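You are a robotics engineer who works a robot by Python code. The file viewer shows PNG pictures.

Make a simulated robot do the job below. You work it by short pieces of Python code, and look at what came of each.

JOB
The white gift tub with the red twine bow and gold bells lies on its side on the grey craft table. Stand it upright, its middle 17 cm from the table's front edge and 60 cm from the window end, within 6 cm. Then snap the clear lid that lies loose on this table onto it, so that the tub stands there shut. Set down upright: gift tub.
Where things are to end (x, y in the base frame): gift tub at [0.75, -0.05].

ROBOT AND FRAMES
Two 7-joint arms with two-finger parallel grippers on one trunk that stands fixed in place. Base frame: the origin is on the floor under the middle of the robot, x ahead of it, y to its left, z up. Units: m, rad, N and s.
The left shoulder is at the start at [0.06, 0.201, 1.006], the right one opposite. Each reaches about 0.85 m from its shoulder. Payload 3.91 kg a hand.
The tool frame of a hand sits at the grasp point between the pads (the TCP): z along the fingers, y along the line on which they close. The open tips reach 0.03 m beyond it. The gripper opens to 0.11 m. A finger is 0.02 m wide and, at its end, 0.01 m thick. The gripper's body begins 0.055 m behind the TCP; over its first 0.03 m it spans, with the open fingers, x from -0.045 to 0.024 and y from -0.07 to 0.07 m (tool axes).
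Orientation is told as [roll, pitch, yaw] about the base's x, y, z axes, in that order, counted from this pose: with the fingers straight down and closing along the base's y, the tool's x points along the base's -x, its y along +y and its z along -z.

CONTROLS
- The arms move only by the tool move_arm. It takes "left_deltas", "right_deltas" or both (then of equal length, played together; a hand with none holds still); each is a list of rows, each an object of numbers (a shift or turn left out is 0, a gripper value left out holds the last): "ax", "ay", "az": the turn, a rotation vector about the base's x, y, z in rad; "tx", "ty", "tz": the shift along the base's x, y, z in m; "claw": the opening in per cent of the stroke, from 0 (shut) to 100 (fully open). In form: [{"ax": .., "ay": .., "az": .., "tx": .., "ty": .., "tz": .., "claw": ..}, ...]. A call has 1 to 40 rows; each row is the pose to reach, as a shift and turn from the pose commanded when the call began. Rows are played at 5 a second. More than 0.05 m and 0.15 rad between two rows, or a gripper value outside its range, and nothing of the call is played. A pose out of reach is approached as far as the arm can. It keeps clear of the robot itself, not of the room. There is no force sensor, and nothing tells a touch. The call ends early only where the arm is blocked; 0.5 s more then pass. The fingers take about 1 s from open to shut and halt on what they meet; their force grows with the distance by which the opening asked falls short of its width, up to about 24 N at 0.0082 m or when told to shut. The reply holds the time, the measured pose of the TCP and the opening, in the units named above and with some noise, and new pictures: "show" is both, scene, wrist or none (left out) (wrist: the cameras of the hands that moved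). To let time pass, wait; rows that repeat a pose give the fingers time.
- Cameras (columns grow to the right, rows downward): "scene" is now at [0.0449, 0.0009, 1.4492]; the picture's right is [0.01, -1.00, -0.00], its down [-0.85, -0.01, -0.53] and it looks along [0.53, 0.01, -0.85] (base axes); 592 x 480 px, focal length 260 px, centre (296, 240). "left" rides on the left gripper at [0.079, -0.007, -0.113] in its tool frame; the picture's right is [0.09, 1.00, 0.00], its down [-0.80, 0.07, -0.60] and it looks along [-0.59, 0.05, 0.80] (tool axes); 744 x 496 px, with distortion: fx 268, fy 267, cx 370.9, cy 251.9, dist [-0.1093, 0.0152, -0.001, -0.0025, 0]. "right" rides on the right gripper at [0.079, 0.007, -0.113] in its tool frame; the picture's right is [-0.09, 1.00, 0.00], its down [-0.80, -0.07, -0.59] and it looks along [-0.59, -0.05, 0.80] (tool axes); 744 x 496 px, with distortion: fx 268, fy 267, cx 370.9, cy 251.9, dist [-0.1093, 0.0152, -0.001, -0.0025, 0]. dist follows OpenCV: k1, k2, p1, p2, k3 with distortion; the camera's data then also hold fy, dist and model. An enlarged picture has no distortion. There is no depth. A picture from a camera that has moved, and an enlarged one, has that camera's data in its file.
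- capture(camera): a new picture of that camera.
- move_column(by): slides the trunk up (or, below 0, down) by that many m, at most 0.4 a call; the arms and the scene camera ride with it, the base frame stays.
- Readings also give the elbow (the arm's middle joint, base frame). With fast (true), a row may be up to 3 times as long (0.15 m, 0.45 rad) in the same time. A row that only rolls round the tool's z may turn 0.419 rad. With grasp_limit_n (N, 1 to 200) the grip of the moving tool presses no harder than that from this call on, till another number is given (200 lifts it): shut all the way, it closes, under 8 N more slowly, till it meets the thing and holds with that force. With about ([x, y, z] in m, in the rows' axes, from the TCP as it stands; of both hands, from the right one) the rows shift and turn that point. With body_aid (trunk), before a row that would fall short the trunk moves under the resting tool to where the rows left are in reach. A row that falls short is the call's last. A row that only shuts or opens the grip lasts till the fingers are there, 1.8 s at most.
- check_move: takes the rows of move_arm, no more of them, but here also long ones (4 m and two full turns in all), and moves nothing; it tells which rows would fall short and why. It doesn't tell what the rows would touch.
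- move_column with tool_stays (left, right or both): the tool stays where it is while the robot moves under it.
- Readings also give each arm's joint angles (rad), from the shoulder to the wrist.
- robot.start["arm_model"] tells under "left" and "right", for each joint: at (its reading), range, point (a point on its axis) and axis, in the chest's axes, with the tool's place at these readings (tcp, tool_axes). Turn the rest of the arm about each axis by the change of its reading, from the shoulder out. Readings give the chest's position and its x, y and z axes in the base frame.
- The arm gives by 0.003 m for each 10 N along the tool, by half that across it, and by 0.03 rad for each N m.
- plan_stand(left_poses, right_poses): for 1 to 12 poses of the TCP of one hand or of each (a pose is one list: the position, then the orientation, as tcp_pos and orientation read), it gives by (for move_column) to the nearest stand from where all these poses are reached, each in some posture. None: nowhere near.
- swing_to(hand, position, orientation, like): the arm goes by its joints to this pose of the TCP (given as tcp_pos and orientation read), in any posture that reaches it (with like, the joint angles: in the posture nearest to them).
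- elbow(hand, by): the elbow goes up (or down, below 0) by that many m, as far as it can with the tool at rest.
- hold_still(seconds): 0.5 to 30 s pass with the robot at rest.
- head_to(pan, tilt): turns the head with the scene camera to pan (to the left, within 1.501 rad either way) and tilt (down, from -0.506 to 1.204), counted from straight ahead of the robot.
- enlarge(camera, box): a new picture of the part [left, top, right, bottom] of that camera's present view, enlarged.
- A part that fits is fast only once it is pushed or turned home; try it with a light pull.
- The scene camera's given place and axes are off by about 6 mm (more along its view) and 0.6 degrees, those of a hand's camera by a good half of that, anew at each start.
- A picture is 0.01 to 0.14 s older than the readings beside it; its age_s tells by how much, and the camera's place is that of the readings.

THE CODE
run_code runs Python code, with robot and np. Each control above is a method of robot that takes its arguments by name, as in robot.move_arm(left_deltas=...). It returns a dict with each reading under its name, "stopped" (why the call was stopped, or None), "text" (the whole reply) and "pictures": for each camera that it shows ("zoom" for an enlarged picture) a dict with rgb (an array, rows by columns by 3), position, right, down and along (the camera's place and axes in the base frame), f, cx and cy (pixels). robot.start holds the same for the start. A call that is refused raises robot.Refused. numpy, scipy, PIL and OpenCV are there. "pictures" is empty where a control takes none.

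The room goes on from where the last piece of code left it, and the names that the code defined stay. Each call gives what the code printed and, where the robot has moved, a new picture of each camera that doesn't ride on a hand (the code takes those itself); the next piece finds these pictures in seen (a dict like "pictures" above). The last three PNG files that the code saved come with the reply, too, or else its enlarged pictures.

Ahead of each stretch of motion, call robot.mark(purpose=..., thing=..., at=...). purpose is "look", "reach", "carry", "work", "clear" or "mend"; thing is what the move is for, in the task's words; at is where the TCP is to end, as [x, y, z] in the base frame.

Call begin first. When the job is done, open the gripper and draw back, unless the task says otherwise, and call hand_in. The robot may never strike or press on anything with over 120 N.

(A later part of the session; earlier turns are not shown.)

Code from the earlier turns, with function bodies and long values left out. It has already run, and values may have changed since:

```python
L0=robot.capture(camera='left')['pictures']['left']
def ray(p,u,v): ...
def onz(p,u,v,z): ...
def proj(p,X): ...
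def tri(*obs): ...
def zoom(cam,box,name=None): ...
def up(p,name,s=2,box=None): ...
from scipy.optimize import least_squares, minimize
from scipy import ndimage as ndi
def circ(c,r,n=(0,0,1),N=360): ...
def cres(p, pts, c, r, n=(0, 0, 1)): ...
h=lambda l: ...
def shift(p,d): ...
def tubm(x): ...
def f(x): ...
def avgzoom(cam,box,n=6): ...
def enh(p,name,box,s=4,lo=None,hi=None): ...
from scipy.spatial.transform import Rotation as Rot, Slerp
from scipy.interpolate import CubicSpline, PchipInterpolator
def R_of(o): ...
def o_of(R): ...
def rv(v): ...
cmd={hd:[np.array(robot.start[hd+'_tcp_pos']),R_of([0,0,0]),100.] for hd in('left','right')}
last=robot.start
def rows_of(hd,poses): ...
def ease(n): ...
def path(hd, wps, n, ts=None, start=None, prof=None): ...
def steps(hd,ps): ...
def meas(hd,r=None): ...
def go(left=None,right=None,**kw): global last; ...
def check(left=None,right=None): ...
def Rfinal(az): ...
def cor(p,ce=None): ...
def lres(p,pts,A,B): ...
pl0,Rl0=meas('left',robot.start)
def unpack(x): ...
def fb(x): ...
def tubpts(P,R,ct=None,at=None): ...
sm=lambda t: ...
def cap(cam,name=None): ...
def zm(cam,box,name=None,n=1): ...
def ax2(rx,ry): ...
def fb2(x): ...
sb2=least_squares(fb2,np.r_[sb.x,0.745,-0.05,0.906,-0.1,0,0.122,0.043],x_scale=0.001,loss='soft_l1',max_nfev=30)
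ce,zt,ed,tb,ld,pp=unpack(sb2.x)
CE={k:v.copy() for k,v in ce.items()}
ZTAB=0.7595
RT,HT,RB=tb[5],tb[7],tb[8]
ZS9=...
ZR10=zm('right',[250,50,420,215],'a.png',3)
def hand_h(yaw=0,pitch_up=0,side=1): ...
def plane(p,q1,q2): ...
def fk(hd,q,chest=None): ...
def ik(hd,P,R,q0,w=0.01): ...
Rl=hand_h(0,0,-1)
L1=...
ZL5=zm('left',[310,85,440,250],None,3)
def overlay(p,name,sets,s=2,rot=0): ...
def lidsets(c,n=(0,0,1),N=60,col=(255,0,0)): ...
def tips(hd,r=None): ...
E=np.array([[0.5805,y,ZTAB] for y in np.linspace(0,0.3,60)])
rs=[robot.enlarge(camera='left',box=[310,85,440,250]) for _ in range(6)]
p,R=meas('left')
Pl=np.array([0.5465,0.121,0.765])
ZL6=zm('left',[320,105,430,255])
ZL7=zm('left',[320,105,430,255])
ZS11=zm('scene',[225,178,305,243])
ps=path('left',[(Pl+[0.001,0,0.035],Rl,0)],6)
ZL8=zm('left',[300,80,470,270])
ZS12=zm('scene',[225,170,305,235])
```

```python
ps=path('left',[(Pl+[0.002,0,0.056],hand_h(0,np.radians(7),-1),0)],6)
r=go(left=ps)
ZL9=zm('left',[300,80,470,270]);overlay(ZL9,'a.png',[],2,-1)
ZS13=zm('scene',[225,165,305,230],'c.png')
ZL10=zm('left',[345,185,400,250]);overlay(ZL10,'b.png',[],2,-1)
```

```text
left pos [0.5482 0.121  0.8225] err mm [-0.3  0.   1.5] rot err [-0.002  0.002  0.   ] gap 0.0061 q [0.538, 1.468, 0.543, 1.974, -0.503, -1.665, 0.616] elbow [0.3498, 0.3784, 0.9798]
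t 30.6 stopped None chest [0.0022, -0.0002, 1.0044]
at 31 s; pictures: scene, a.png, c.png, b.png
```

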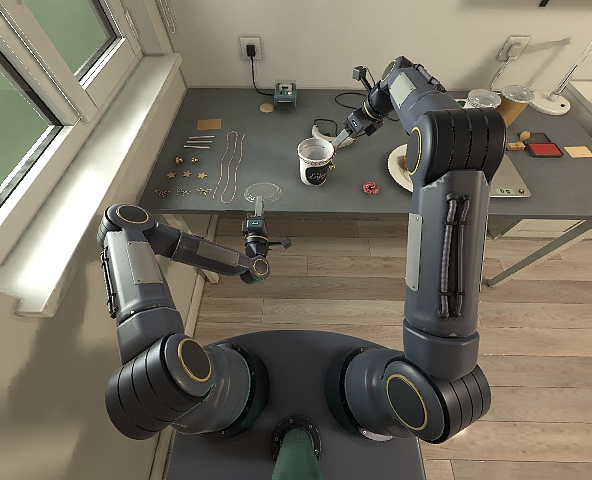

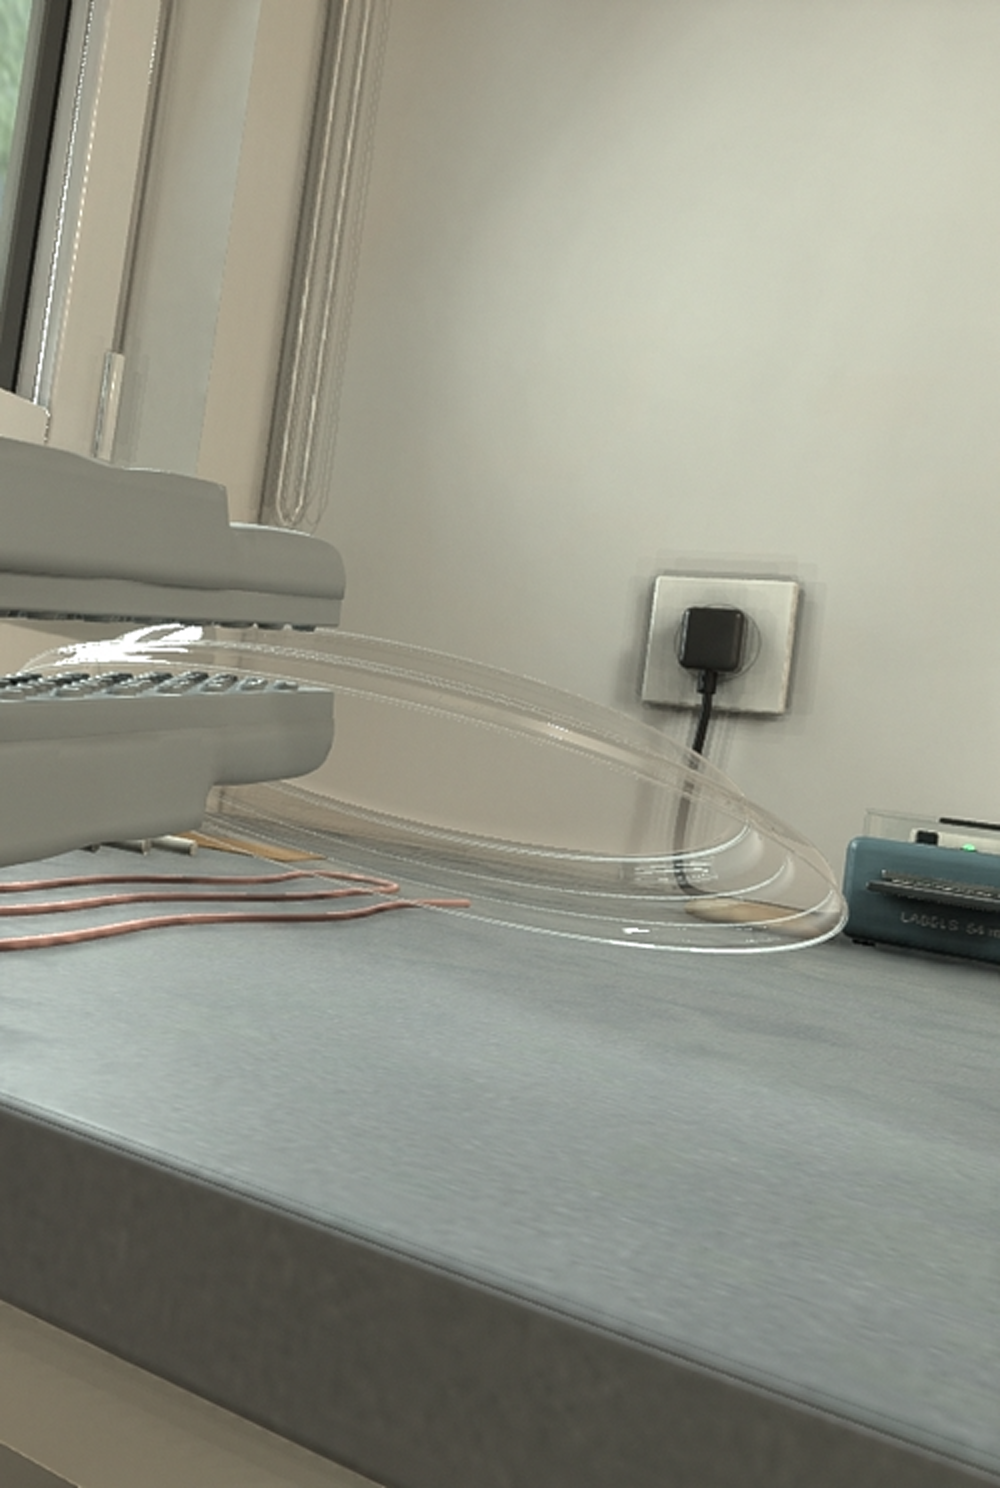

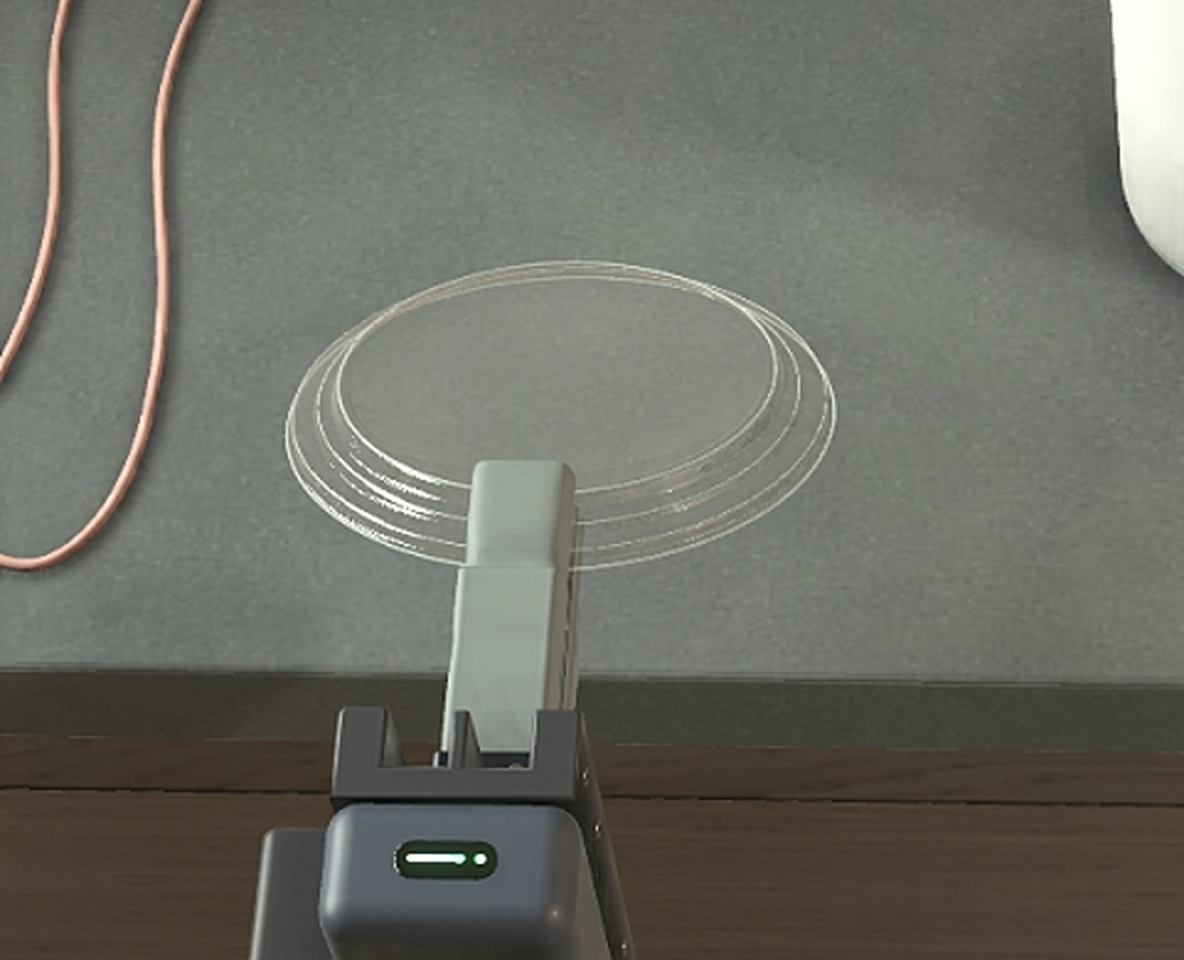

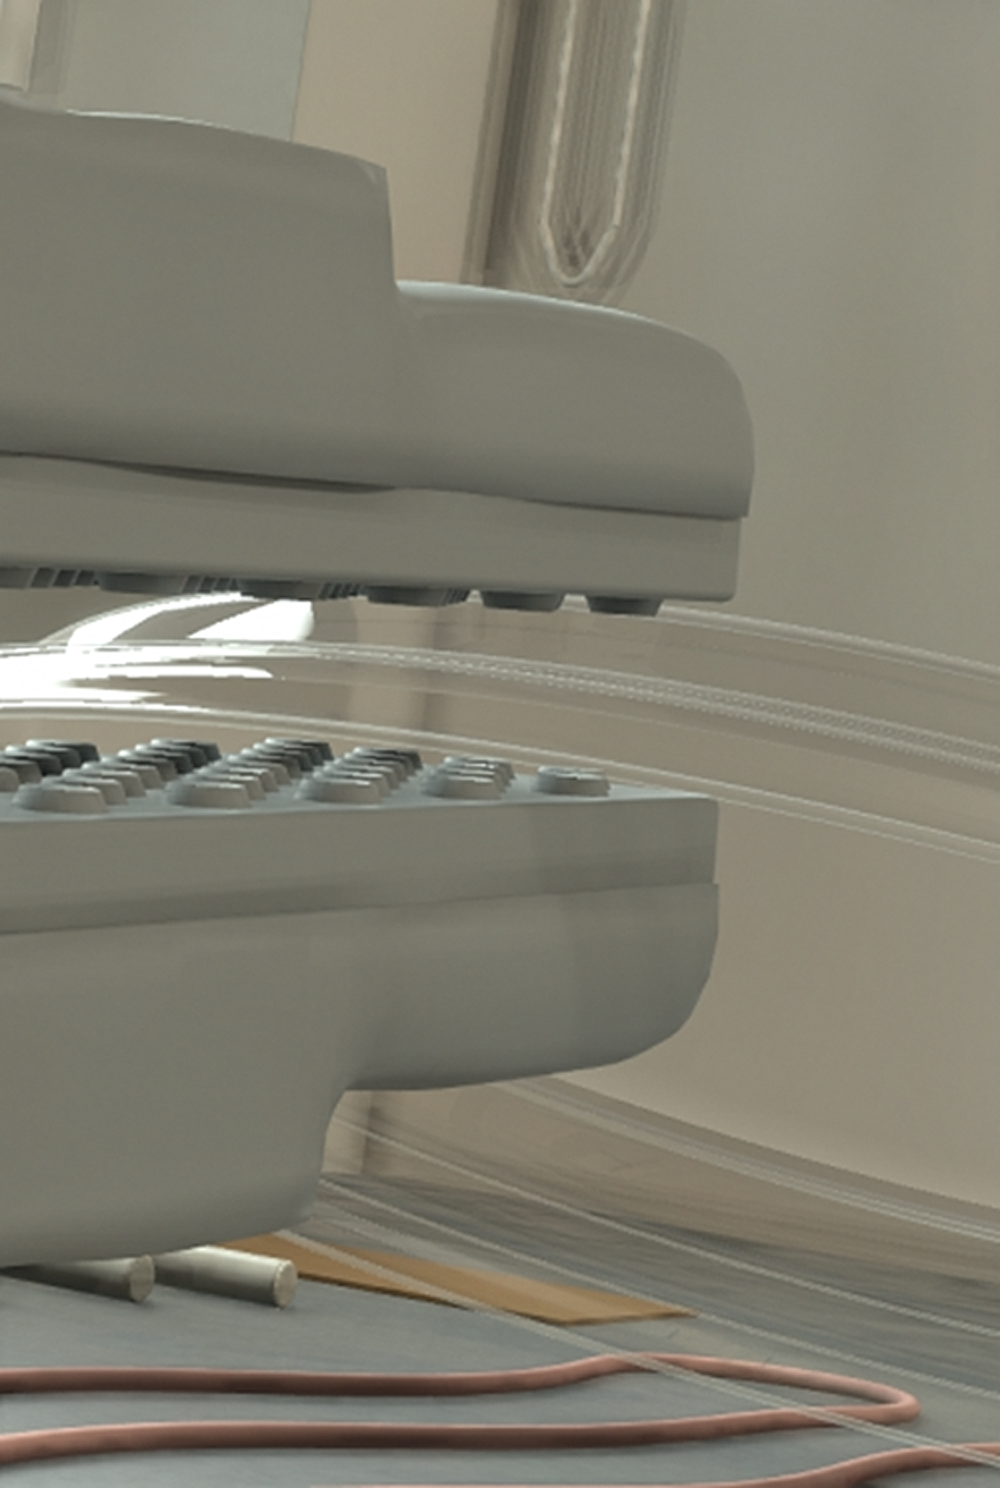

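```python
def ur(l,H=1000): return h([(Y,H-1-X) for X,Y in l])
def nvec(a,b):
    v=np.array([a,b,1.]);return v/np.linalg.norm(v)
def fitlid(ob,x0,camshift=0.001):
    pics=[p for p,_ in ob]
    def f(x):
        n=nvec(*x[3:5]);r=[]
        for j,(p,d) in enumerate(ob):
            q=shift(cor(p),x[5+3*j:8+3*j])
            for k,pts in d.items():
                i='ABCD'.index(k);r+=list(cres(q,pts,x[:3]+n*ld[2+2*i],ld[3+2*i],n))
        return np.r_[r,x[5:]/camshift]
    s=least_squares(f,np.r_[x0,np.zeros(3*len(ob))],x_scale=0.001,loss='soft_l1')
    print('lid c',s.x[:3].round(4),'n',nvec(*s.x[3:5]).round(3),'shifts',(s.x[5:]*1e3).round(1),'rms',np.sqrt((s.fun**2).mean()).round(2))
    return s.x[:3],nvec(*s.x[3:5])
ob=[(ZL9,{'A':ur([(848,915),(750,952),(600,940),(450,902),(350,868)]),'D':ur([(630,858),(748,822),(500,660),(650,718),(350,628)]),'C':ur([(700,899),(790,860)])}),
    (ZS13,{'A':h([(286,430),(837,410),(600,568),(400,550),(720,535)]),'D':h([(340,385),(776,365),(580,262),(600,490)]),'C':h([(318,405),(800,385),(600,522)])})]
lc,ln=fitlid(ob,[0.62,0.121,0.81,0.25,0])
Pc,Rc,_=cmd['left']
lc_t=Rc.T@(lc-Pc);ln_t=Rc.T@ln;print('in tool',lc_t,ln_t,np.degrees(np.arcsin(ln_t[2])))
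overlay(ZL9,'a.png',lidsets(lc,ln),2,-1)
# standing tub
rim10=h([(364,510),(745,105),(1126,500),(750,911),(500,196),(1000,218),(500,818),(1080,710)])
in10=h([(392,510),(745,135),(750,870),(520,220),(520,787),(960,820)])
ring10=h([(476,570),(760,250),(600,303),(950,310),(540,765)])
flo10=h([(652,700),(840,497),(1000,590),(700,565),(700,818)])
rim9=h([(333,330),(600,146),(872,325),(430,185),(780,195)])
in9=h([(358,320),(600,163),(600,484),(450,449),(750,454),(854,320)])
ring9=h([(590,260),(450,294),(750,305)])
base9=h([(590,872),(450,842),(700,845),(395,785)])
Hf,Rfl=sb2.x[61:63]
def ft(x):
    c=np.array([x[0],x[1],x[2]]);a=np.array([0,0,-1.]);Q=shift(cor(ZR10),x[3:6]);S=shift(cor(ZS9),x[6:9])
    r=list(cres(Q,rim10,c+a*.003,x[9],a))+list(cres(Q,in10,c,x[10],a))+list(cres(Q,ring10,c+a*tb[9],tb[10],a))+list(cres(Q,flo10,c+a*Hf,Rfl,a))
    r+=list(cres(S,rim9,c+a*.003,x[9],a))+list(cres(S,in9,c,x[10],a))+list(cres(S,ring9,c+a*tb[9],tb[10],a))+list(cres(S,base9,[x[0],x[1],ZTAB+0.001],RB,a))
    return np.r_[r,x[3:9]/0.001]
s=least_squares(ft,[0.74,-0.05,0.885,0,0,0,0,0,0,0.0587,0.0524],x_scale=0.001,loss='soft_l1');print(s.x.round(4),s.fun.round(1))
TC=s.x[:3].copy()
```

```text
lid c [0.6167 0.1202 0.8061] n [ 0.284 -0.024  0.958] shifts [-0.2 -0.2 -0.2  0.2  0.2  0.2] rms 1.19
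in tool [0.00082113 0.02312234 0.06588039] [ 0.02409617 -0.91659606  0.39908776] 23.521162442739467
[ 0.7391 -0.0499  0.8862 -0.0008 -0.0001  0.0015  0.0008  0.0001 -0.      0.0588  0.0531] [ 0.2  0.2 -0.8 -1.4  1.4 -3.3  0.2  0.8  0.2  0.  -2.5 -0.7 -1.2  9.8 -1.  -0.7  0.8  0.9  2.2  0.1 -0.6 -0.6 -1.3 -1.4 -0.4  1.8 -0.8  0.7  1.6  0.4 -4.2
  0.7  3.1 -0.5  2.2  0.3 -0.6  0.5 -1.4  0.6  2.2  0.5 -0.8 -0.1  1.5  0.8  0.1 -0. ]
at 31 s; pictures: a.png
```

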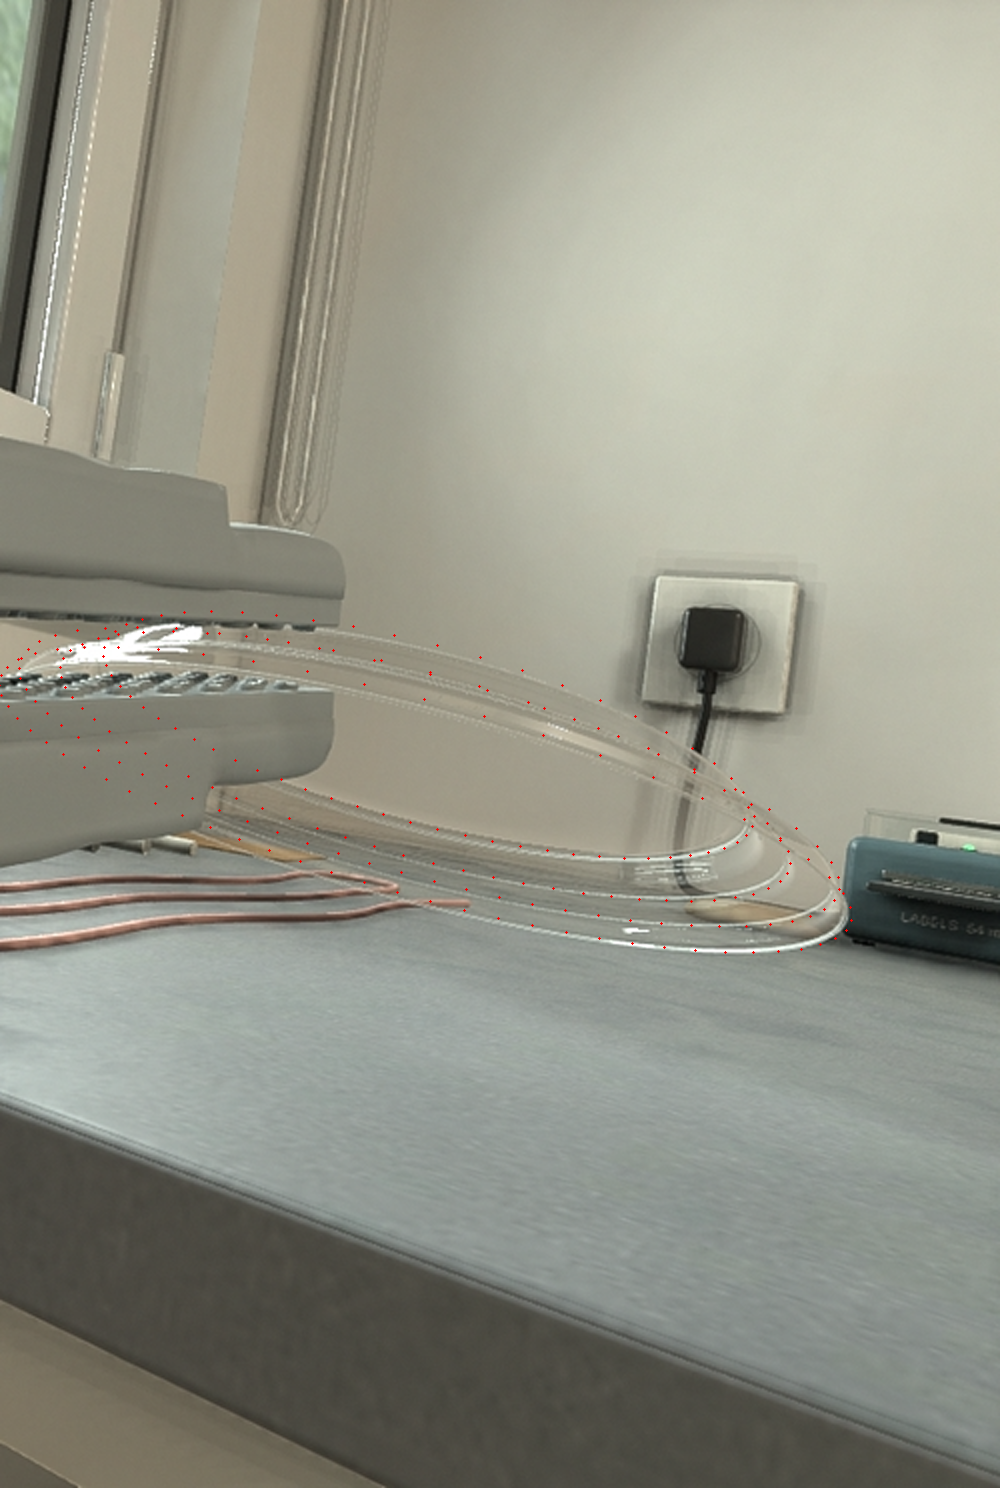

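```python
YAW=-0.35
def pose_for_lid(cen,tilt,yaw=YAW):
    # hand pose that puts the lid's centre at cen, far edge down by tilt, no sideways roll
    d=np.array([np.cos(yaw),np.sin(yaw),0]);n=np.sin(tilt)*d+np.cos(tilt)*np.array([0,0,1.]);f_=np.cos(tilt)*d-np.sin(tilt)*np.array([0,0,1.])
    ft_=np.array([0,0,1.])-ln_t*ln_t[2];ft_/=np.linalg.norm(ft_)
    R=np.stack([f_,np.cross(n,f_),n],1)@np.stack([ft_,np.cross(ln_t,ft_),ln_t],1).T
    return np.array(cen)-R@lc_t,R
Ph2,Rh2=pose_for_lid(TC+[0,0,0.021],np.radians(8))
print(Ph2,Rh2[:,2])
Pc,Rc,_=cmd['left']
N=15;u=ease(N);S=Slerp([0,1],Rot.from_matrix([Rc,Rh2]))
zf=PchipInterpolator([0,0.25,0.55,0.8,1],[Pc[2],Pc[2]+0.058,Ph2[2]+0.008,Ph2[2]+0.008,Ph2[2]])
xf=PchipInterpolator([0,0.25,0.55,1],[0,0.08,0.42,1])
ps=[]
for k in u:
    P=Pc+(Ph2-Pc)*xf(k);P[2]=zf(k);R=S(min(k,1)).as_matrix();ps.append((P,R,0))
    X=circ(P+R@lc_t,0.0606,R@ln_t,72);dh=np.linalg.norm(X[:,:2]-TC[:2],axis=1)-0.059;dz=X[:,2]-TC[2]
    print(P.round(3),'clear',np.min(np.hypot(np.maximum(dh,0),np.maximum(dz,0))).round(3))
print(steps('left',ps));rr=check(left=ps)
if 'every row' in rr['text']:
    robot.mark(purpose='carry',thing='clear lid',at=[float(v) for v in Ph2-[0,0,0.015]])
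    r=go(left=ps)
    ZL11=zm('left',[300,80,470,270]);overlay(ZL11,'a.png',[],2,-1)
    ZR11=zm('right',[245,35,420,215],'b.png')
    ZS14=zm('scene',[285,122,345,186],'c.png')
```

```text
[ 0.67420103 -0.02466133  0.91183256] [ 0.90511537 -0.3303929   0.26759428]
[0.549 0.121 0.824] clear 0.091
[0.549 0.121 0.833] clear 0.089
[0.55  0.119 0.846] clear 0.086
[0.554 0.115 0.862] clear 0.08
[0.559 0.109 0.879] clear 0.07
[0.568 0.098 0.896] clear 0.054
[0.584 0.079 0.913] clear 0.028
[0.602 0.059 0.92 ] clear 0.013
[0.617 0.041 0.92 ] clear 0.014
[0.632 0.024 0.92 ] clear 0.016
[0.646 0.008 0.919] clear 0.017
[ 0.658 -0.006  0.917] clear 0.016
[ 0.667 -0.016  0.914] clear 0.014
[ 0.672 -0.022  0.912] clear 0.013
[ 0.674 -0.025  0.912] clear 0.013
(np.float64(0.029567146078349583), 0.040303901652522726)
every row is in reach
left pos [ 0.6719 -0.0232  0.9121] err mm [-2.3  1.5  0.3] rot err [-0.004  0.001  0.003] gap 0.0061 q [0.244, 1.443, 0.691, 1.503, -0.571, -1.148, 0.813] elbow [0.3847, 0.2932, 1.0197]
t 34.0 stopped None chest [0.0025, -0.0006, 1.0044]
at 34 s; pictures: scene, a.png, b.png, c.png
```

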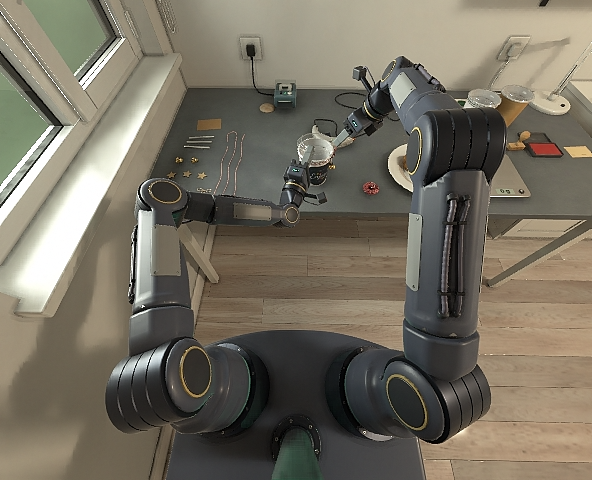

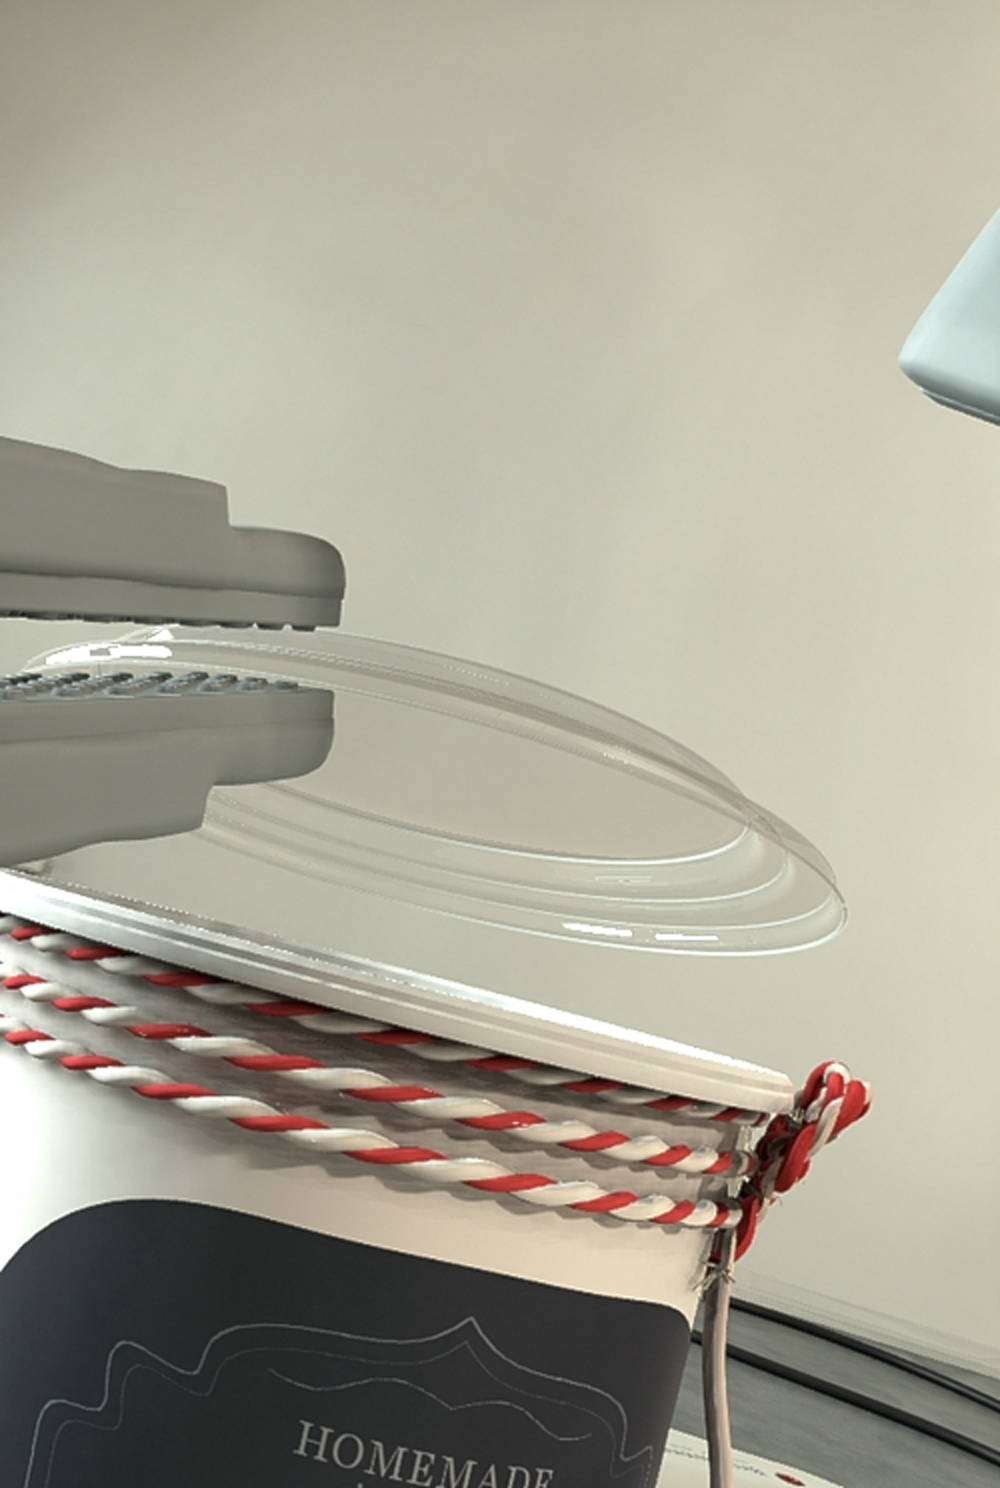

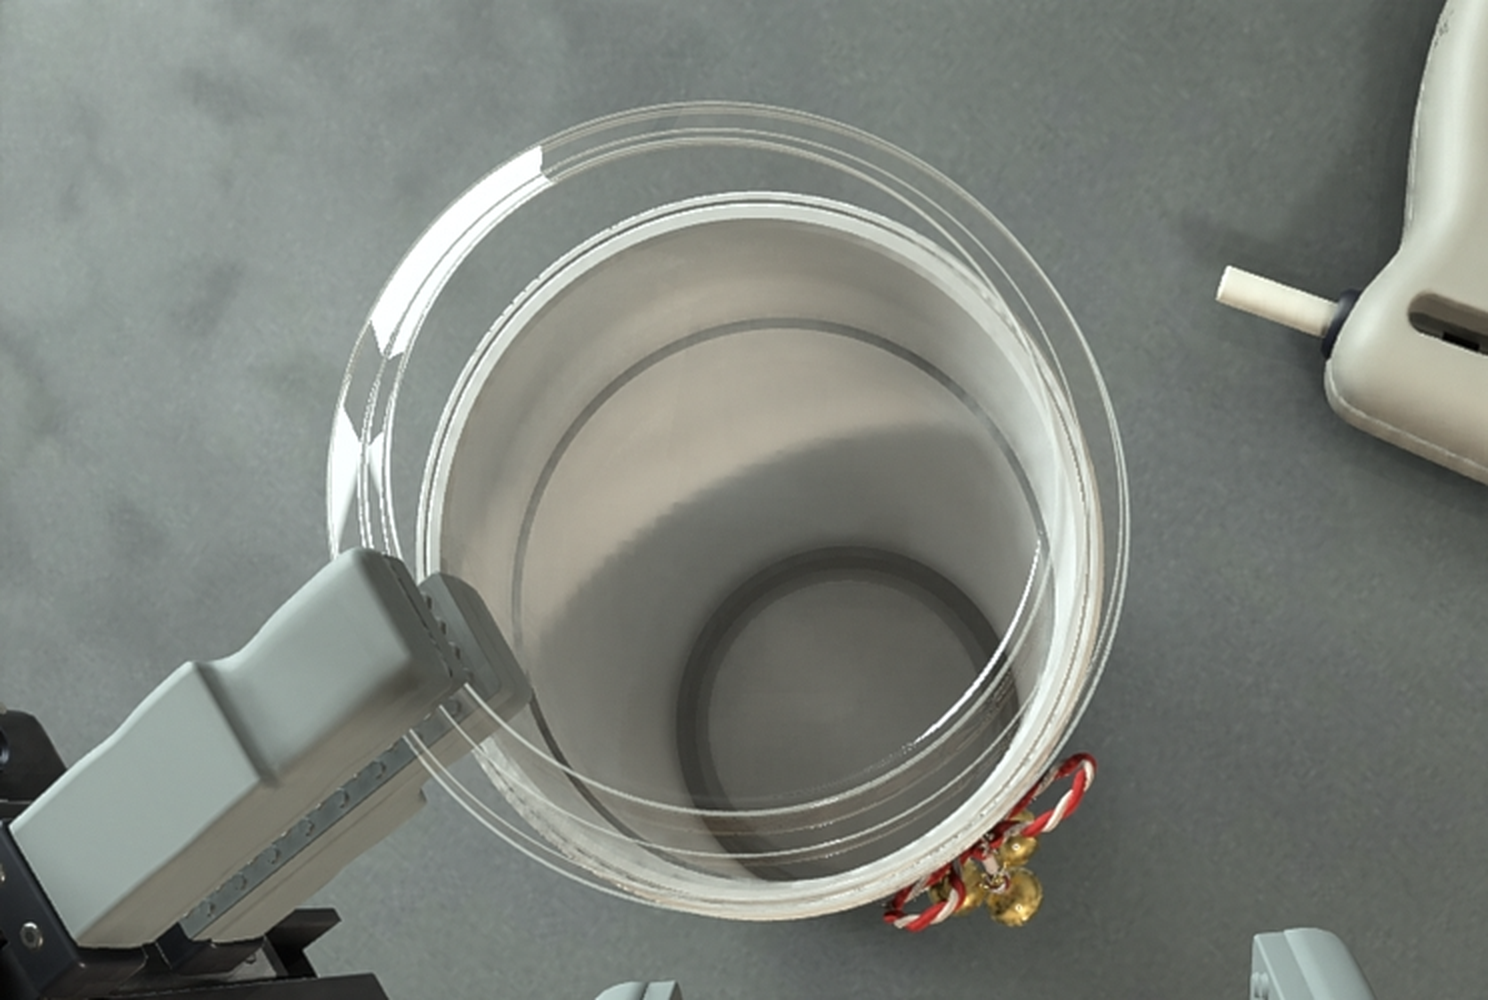

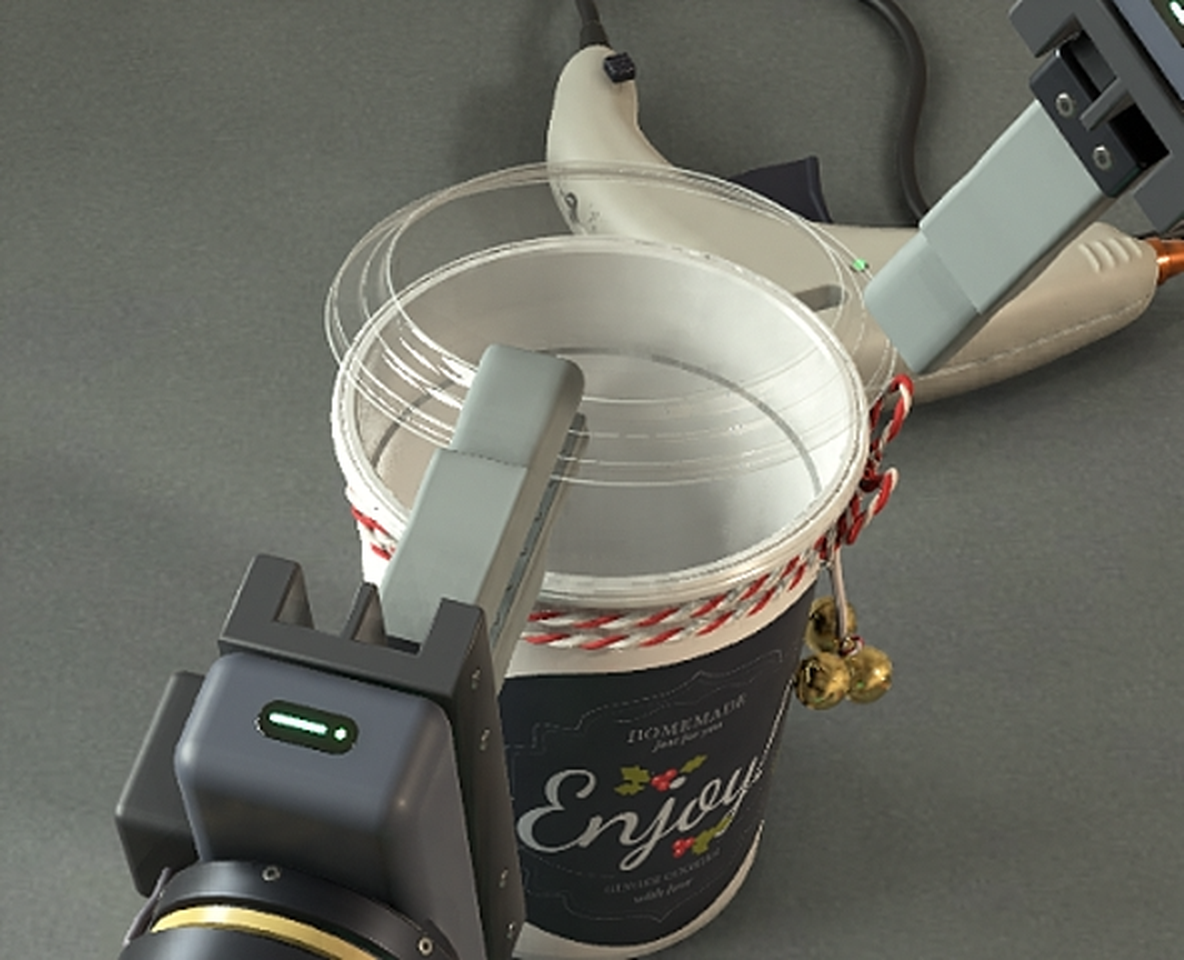

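```python
ZL12=zm('left',[385,72,465,140]);overlay(ZL12,'a.png',[],2,-1)
ZL13=zm('left',[345,205,440,290]);overlay(ZL13,'b.png',[],2,-1)
Pm,Rm=meas('left')
lc1=Pm+Rm@lc_t;ln1=Rm@ln_t
tubsets=lambda c,N=90:[(circ(c+[0,0,-0.003],0.0587,N=N),(0,0,255)),(circ(c,0.0531,N=N),(0,160,255))]
overlay(ZR11,'c.png',lidsets(lc1,ln1,90)+tubsets(TC))
print(ZL12['f'],ZL12['position'],lc1,ln1)
```

```text
1704.4 [ 0.5414 -0.0579  0.8901] [ 0.73692096 -0.04823266  0.90749734] [ 0.13194719 -0.04380779  0.99028825]
at 34 s; pictures: a.png, b.png, c.png
```

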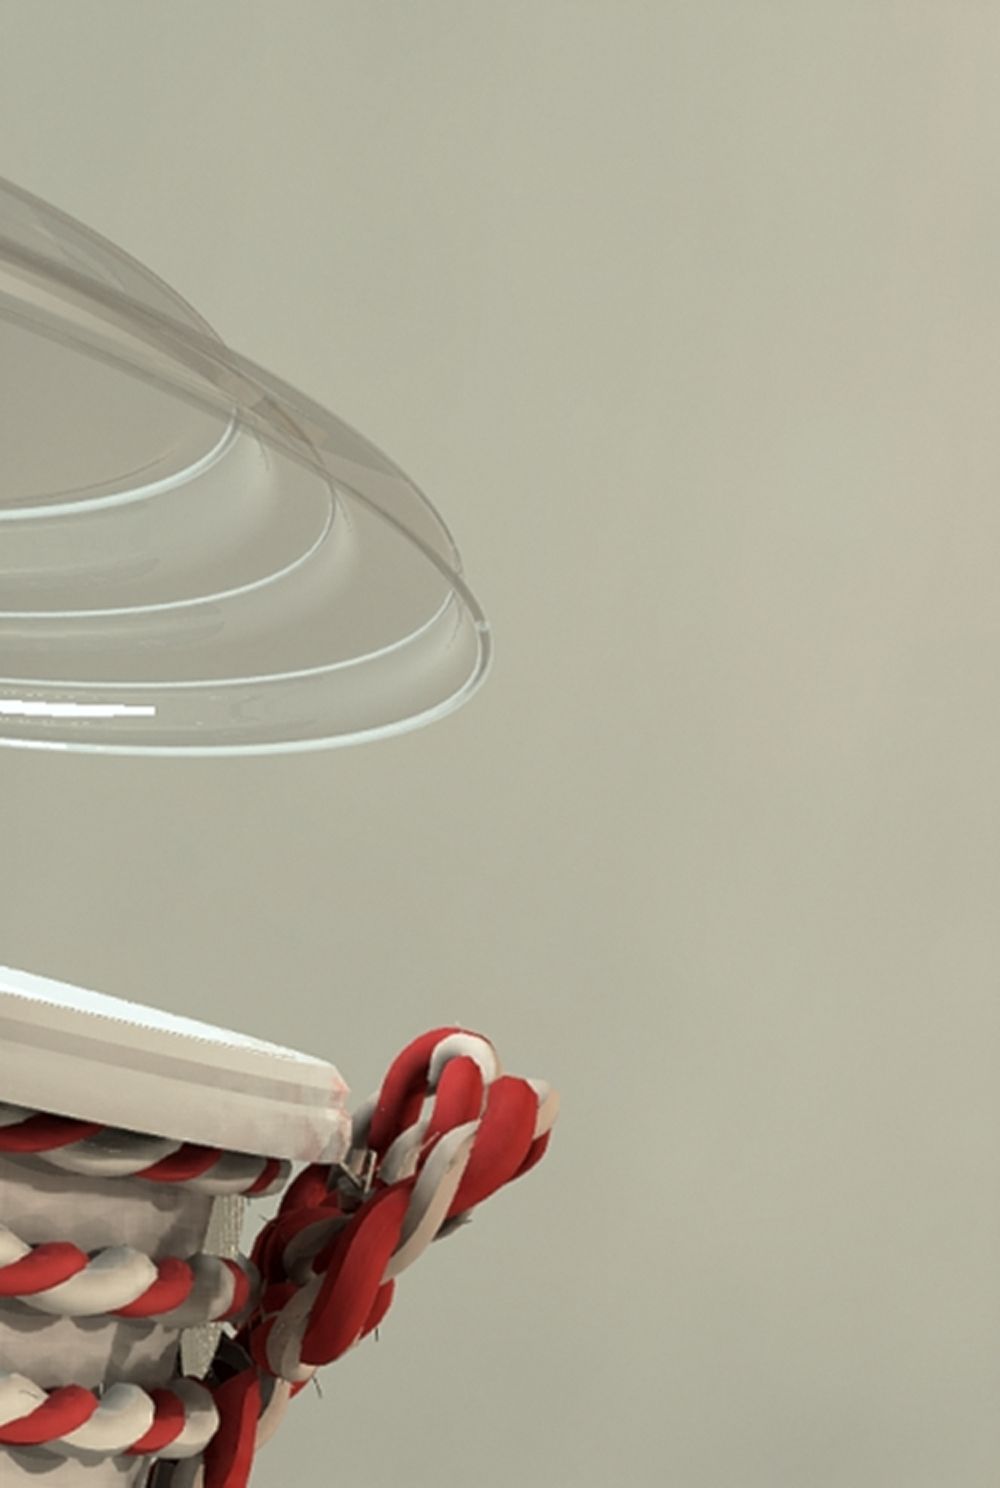

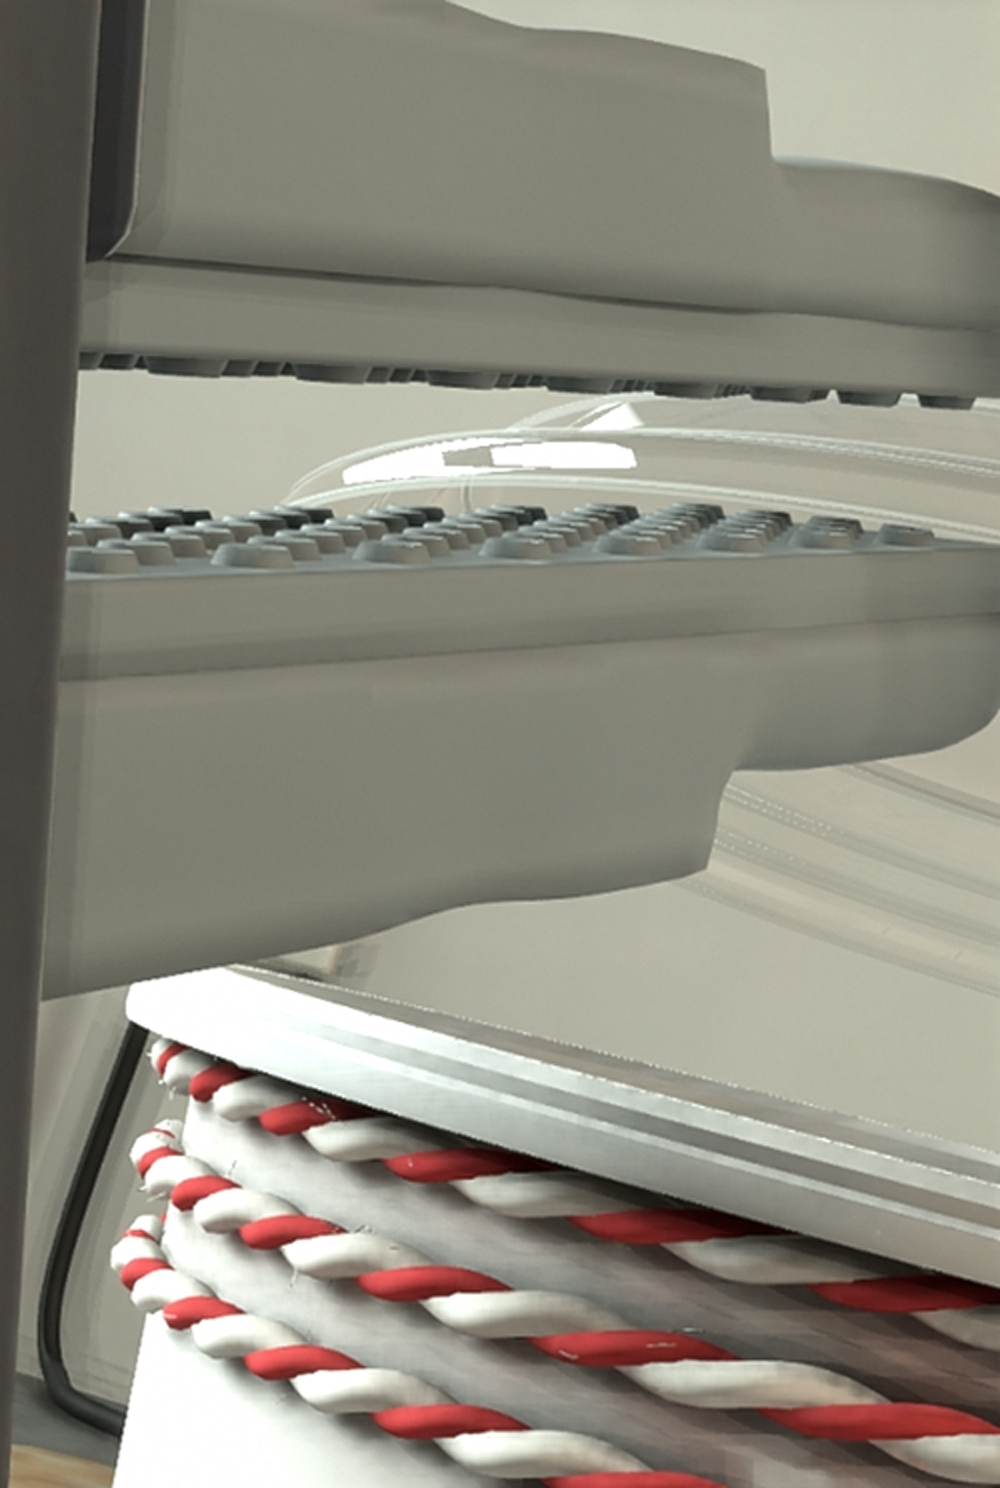

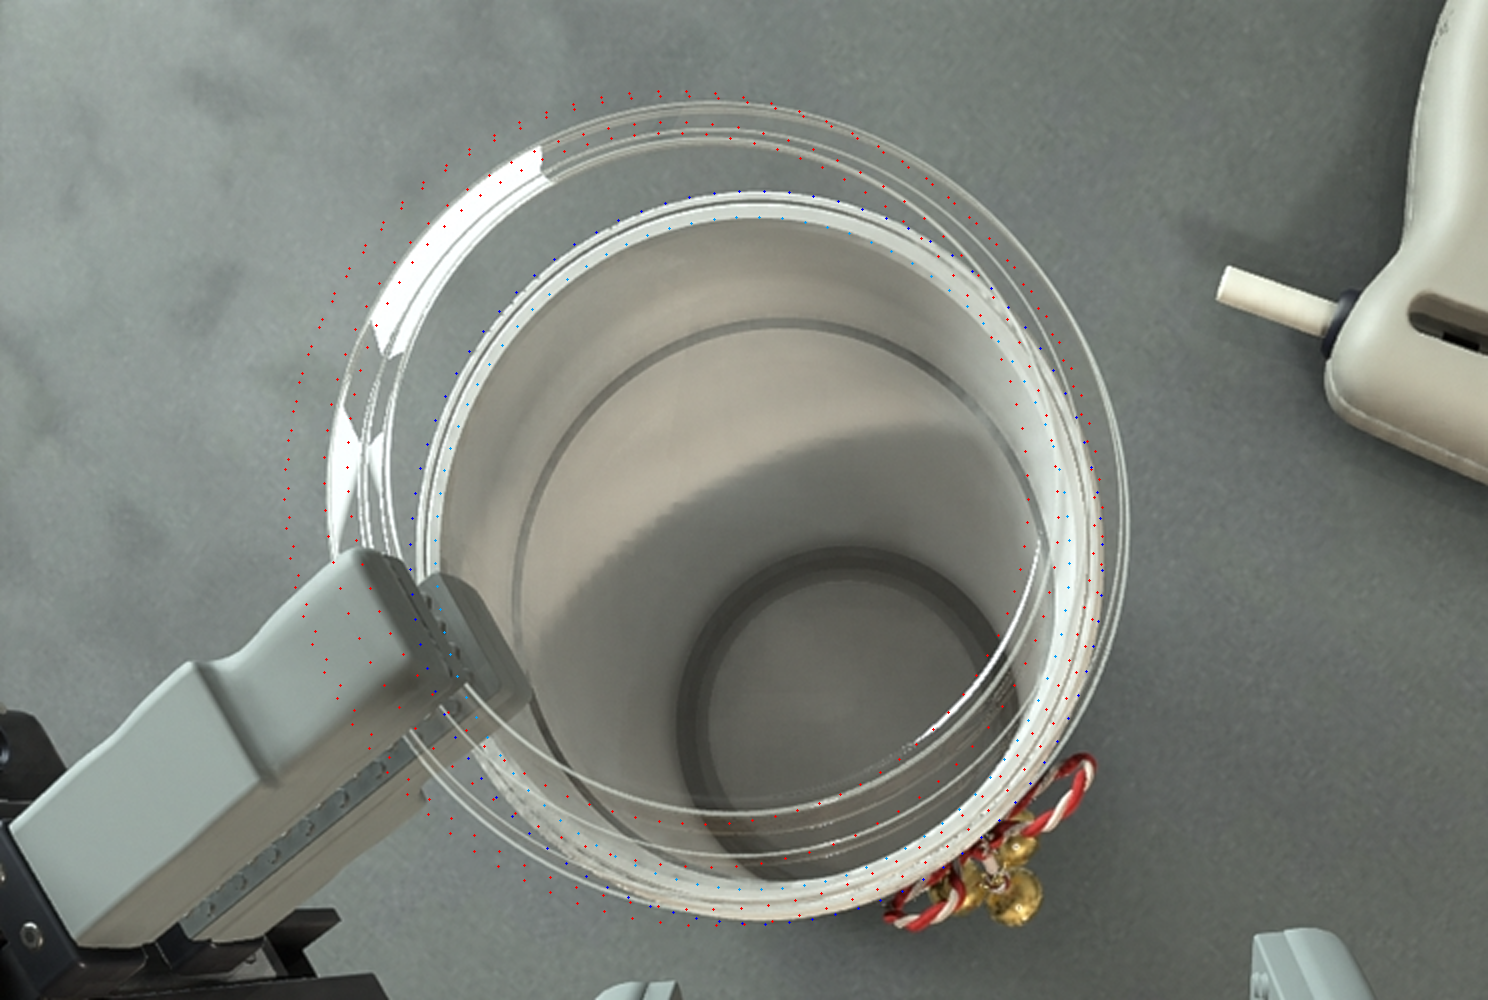

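```python
def gray(p): return p['rgb'].astype(float).mean(2)
def snap(p,pts,X,mode='ridge',w=2.0):
    # move points along the curve normal to the nearest ridge / edge
    G=ndi.gaussian_filter(gray(p),0.6);P=proj(cor(p),X);out=[];n_=len(P)
    for q in pts:
        i=np.argmin(((P-q)**2).sum(1));t=P[(i+1)%n_]-P[i-1];t/=np.linalg.norm(t);nn=np.array([t[1],-t[0]])
        s_=np.arange(-w,w+.01,0.1)
        def samp(o): return np.mean([ndi.map_coordinates(G,(q+np.outer(s_+o,nn)+k*t).T[::-1],order=3) for k in(-2,0,2)],0)
        v=2*samp(0)-samp(1.5)-samp(-1.5) if mode=='ridge' else np.abs(samp(.6)-samp(-.6))
        out.append(q+s_[np.argmax(v)]*nn)
    return np.array(out)
def ringX(c,n,k): 
    i='ABCD'.index(k);return circ(np.array(c)+np.array(n)*LD[2*i],LD[2*i+1],n,720)
LD=ld[2:].copy()
lidobs=[(ZR11,{'A':h([(1130,530),(600,889),(500,836),(1103,670),(450,790)]),'B':h([(1120,520),(460,778),(710,102),(900,152),(1050,300),(328,490)]),'C':h([(730,857),(600,833),(715,128),(850,157),(850,840)]),'D':h([(730,814),(600,788),(500,724),(715,141),(850,172),(860,792)])}),
 (ZS14,{'A':h([(326,320),(620,483),(420,436),(750,470),(895,350)]),'C':h([(620,436),(358,295)]),'D':h([(382,280),(620,400),(600,161),(843,285)])}),
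 (ZL11,{'A':ur([(848,916),(750,955),(600,941),(450,905)]),'D':ur([(630,860),(748,824),(500,660),(650,718),(350,628),(500,845)]),'C':ur([(700,901),(790,862)]),'B':ur([(740,928)])}),
 (ZL12,{'A':ur([(490,650),(200,751),(400,731),(20,745)]),'B':ur([(150,685),(380,654)]),'C':ur([(50,614),(260,584),(333,505)]),'D':ur([(20,514),(180,476),(237,415)])}),
 (ZL13,{'A':ur([(550,481),(800,497),(350,492)]),'B':ur([(600,431),(400,441)])})]
lcg=TC+[0.002,0,0.021]
lidobs=[(p,{k:snap(p,v,ringX(lcg,ln1,k),w=1.5) for k,v in d.items()}) for p,d in lidobs]
tubobs=[(ZR11,{'out':h([(760,191),(415,550),(760,921),(520,295),(870,212),(860,902)]),'in':h([(750,218),(440,550),(540,308),(850,234)]),'ring':h([(780,323),(517,600),(600,399),(930,369),(580,789)]),'flo':h([(676,720),(850,546),(740,590),(970,600)])}),
 (ZS14,{'out':h([(333,420),(600,236),(872,415),(430,275)]),'in':h([(358,410),(600,253),(620,574),(750,545)]),'ring':h([(620,350),(750,395)]),'base':h([(700,935),(740,893)])})]
def relfit(lidobs,tubobs,lc0,ln0,tc0,side=None,verbose=True,fixdims=False):
    cams=['right','scene','left']
    def f(x):
        lc=x[:3];n=nvec(*x[3:5]);tc=x[5:8];ce={k:CE[k]+x[8+6*j:14+6*j] for j,k in enumerate(cams)};D=x[26:34];Ro,Ri,dr,Rr=x[34:38];r=[]
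        for p,d in lidobs:
            q=cor(p,ce)
            for k,pts in d.items():
                i='ABCD'.index(k);r+=list(cres(q,pts,lc+n*D[2*i],D[2*i+1],n))
        for p,d in tubobs:
            q=cor(p,ce)
            for k,pts in d.items():
                dz,rr_={'out':(0.0035,Ro),'in':(0,Ri),'ring':(dr,Rr),'flo':(Hf,Rfl),'base':(HT-0.001,RB)}[k]
                r+=list(cres(q,pts,tc-[0,0,dz],rr_)*(0.5 if k in('flo','base') else 1))
        if side: r+=list(side(tc,Ro,ce))
        for j in range(3): r+=list(x[8+6*j:11+6*j]/0.0015)+list(x[11+6*j:14+6*j]/0.003)
        r+=list((D-LD)/(0.0001 if fixdims else 0.0004))+list((x[34:38]-TD)/(0.0001 if fixdims else 0.0006))+list((tc-tc0)/0.002)
        return np.array(r)
    s=least_squares(f,np.r_[lc0,ln0[0]/ln0[2],ln0[1]/ln0[2],tc0,np.zeros(18),LD,TD],x_scale=0.001,loss='soft_l1',max_nfev=25)
    x=s.x;cov=np.linalg.inv(s.jac.T@s.jac);J=np.zeros((3,len(x)));J[:,:3]=np.eye(3);J[:,5:8]=-np.eye(3)
    print('lid-tub mm',((x[:3]-x[5:8])*1e3).round(2),'+-',(np.sqrt(np.diag(J@cov@J.T))*1e3).round(2),'n',nvec(*x[3:5]).round(3),'tub',x[5:8].round(4),'rms',np.sqrt((s.fun**2).mean()).round(2))
    if verbose: print('LD',x[26:34].round(4),'TD',x[34:38].round(4));print(x[8:26].round(4));print(s.fun.round(1))
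    return s
TD=np.array([0.0587,0.0531,tb[9],tb[10]])
def side1(tc,Ro,ce):
    # silhouette of the rim's bead and its lower / upper edge, seen from the left camera
    r=[]
    q=cor(ZL12,ce);P=proj(q,circ(tc-[0,0,0.0045],Ro,N=720));tgt=ur([(349,1135)])[0];i=np.argmin(P[:,1]);r+=list(P[i]-tgt)
    q=cor(ZL13,ce);P=proj(q,circ(tc-[0,0,0.0045],Ro,N=720));tgt=ur([(128,1000)])[0];i=np.argmax(P[:,1]);r+=list((P[i]-tgt)*[0.3,1])
    r+=list(cres(cor(ZL12,ce),ur([(5,968),(150,1007),(280,1046)]),tc,0.0555))
    return np.array(r)*0.7
sr=relfit(lidobs,tubobs,lcg,ln1,TC,side1)
```

```text
lid-tub mm [ 0.76 -0.63 19.5 ] +- [0.22 0.17 0.33] n [ 0.139 -0.02   0.99 ] tub [ 0.7397 -0.0487  0.8859] rms 1.44
LD [0.0004 0.0605 0.0039 0.0586 0.0065 0.0528 0.0115 0.0478] TD [0.0588 0.0531 0.0262 0.0502]
[-0.0009  0.0003 -0.0012  0.0019  0.0003 -0.0004  0.0001 -0.001   0.0004 -0.0002 -0.0016  0.001   0.0013 -0.0005 -0.0012  0.001  -0.0013 -0.0042]
[ 0.   0.7  0.8  0.   0.7 -0.6  3.9  0.  -0.1  5.2 -0.5 -0.  -0.6  0.1 -0.4 -0.3 -0.2 -0.1  0.1  0.2  0.2 -0.6  0.3  0.3  0.5 -1.   1.1  0.1 -1.4 -4.1 -0.6
  0.   0.4  1.2 -0.1 -0.1 -3.9  0.6 -0.6  3.8  2.5  1.2 -3.5 -0.2  2.2 -0.1  1.1 -0.7  0.3 -0.1  0.4  0.1  0.1 -0.3 -0.9  1.3  0.4 -1.8 -0.6 -0.3 -0.   0.2
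  0.2 -1.1 -1.1 -0.5 -0.5 -0.3  1.4 -0.  -0.5  0.   0.2  0.7  0.7  0.7  0.  -1.2  0.1  0.4  1.4 -0.1  1.2 -2.8 -0.4 -1.3  0.4  4.2 -0.6 -0.5 -1.2 -0.9 -1.8
 -1.1  9.  -0.4  0.3  0.4  2.3  1.6 -0.1 -0.6  0.2 -0.8  0.6  0.1 -0.1  0.1 -0.7  0.2 -0.1 -0.5  0.3  0.9 -0.3 -0.8  0.3 -0.4 -1.4 -0.5 -0.  -0.3 -0.   0.7
 -0.1  0.2  0.4  0.2 -0.  -0.3 -0.5  0.3  0.6 -0.2]
at 34 s; pictures: none, as the robot has not moved
```

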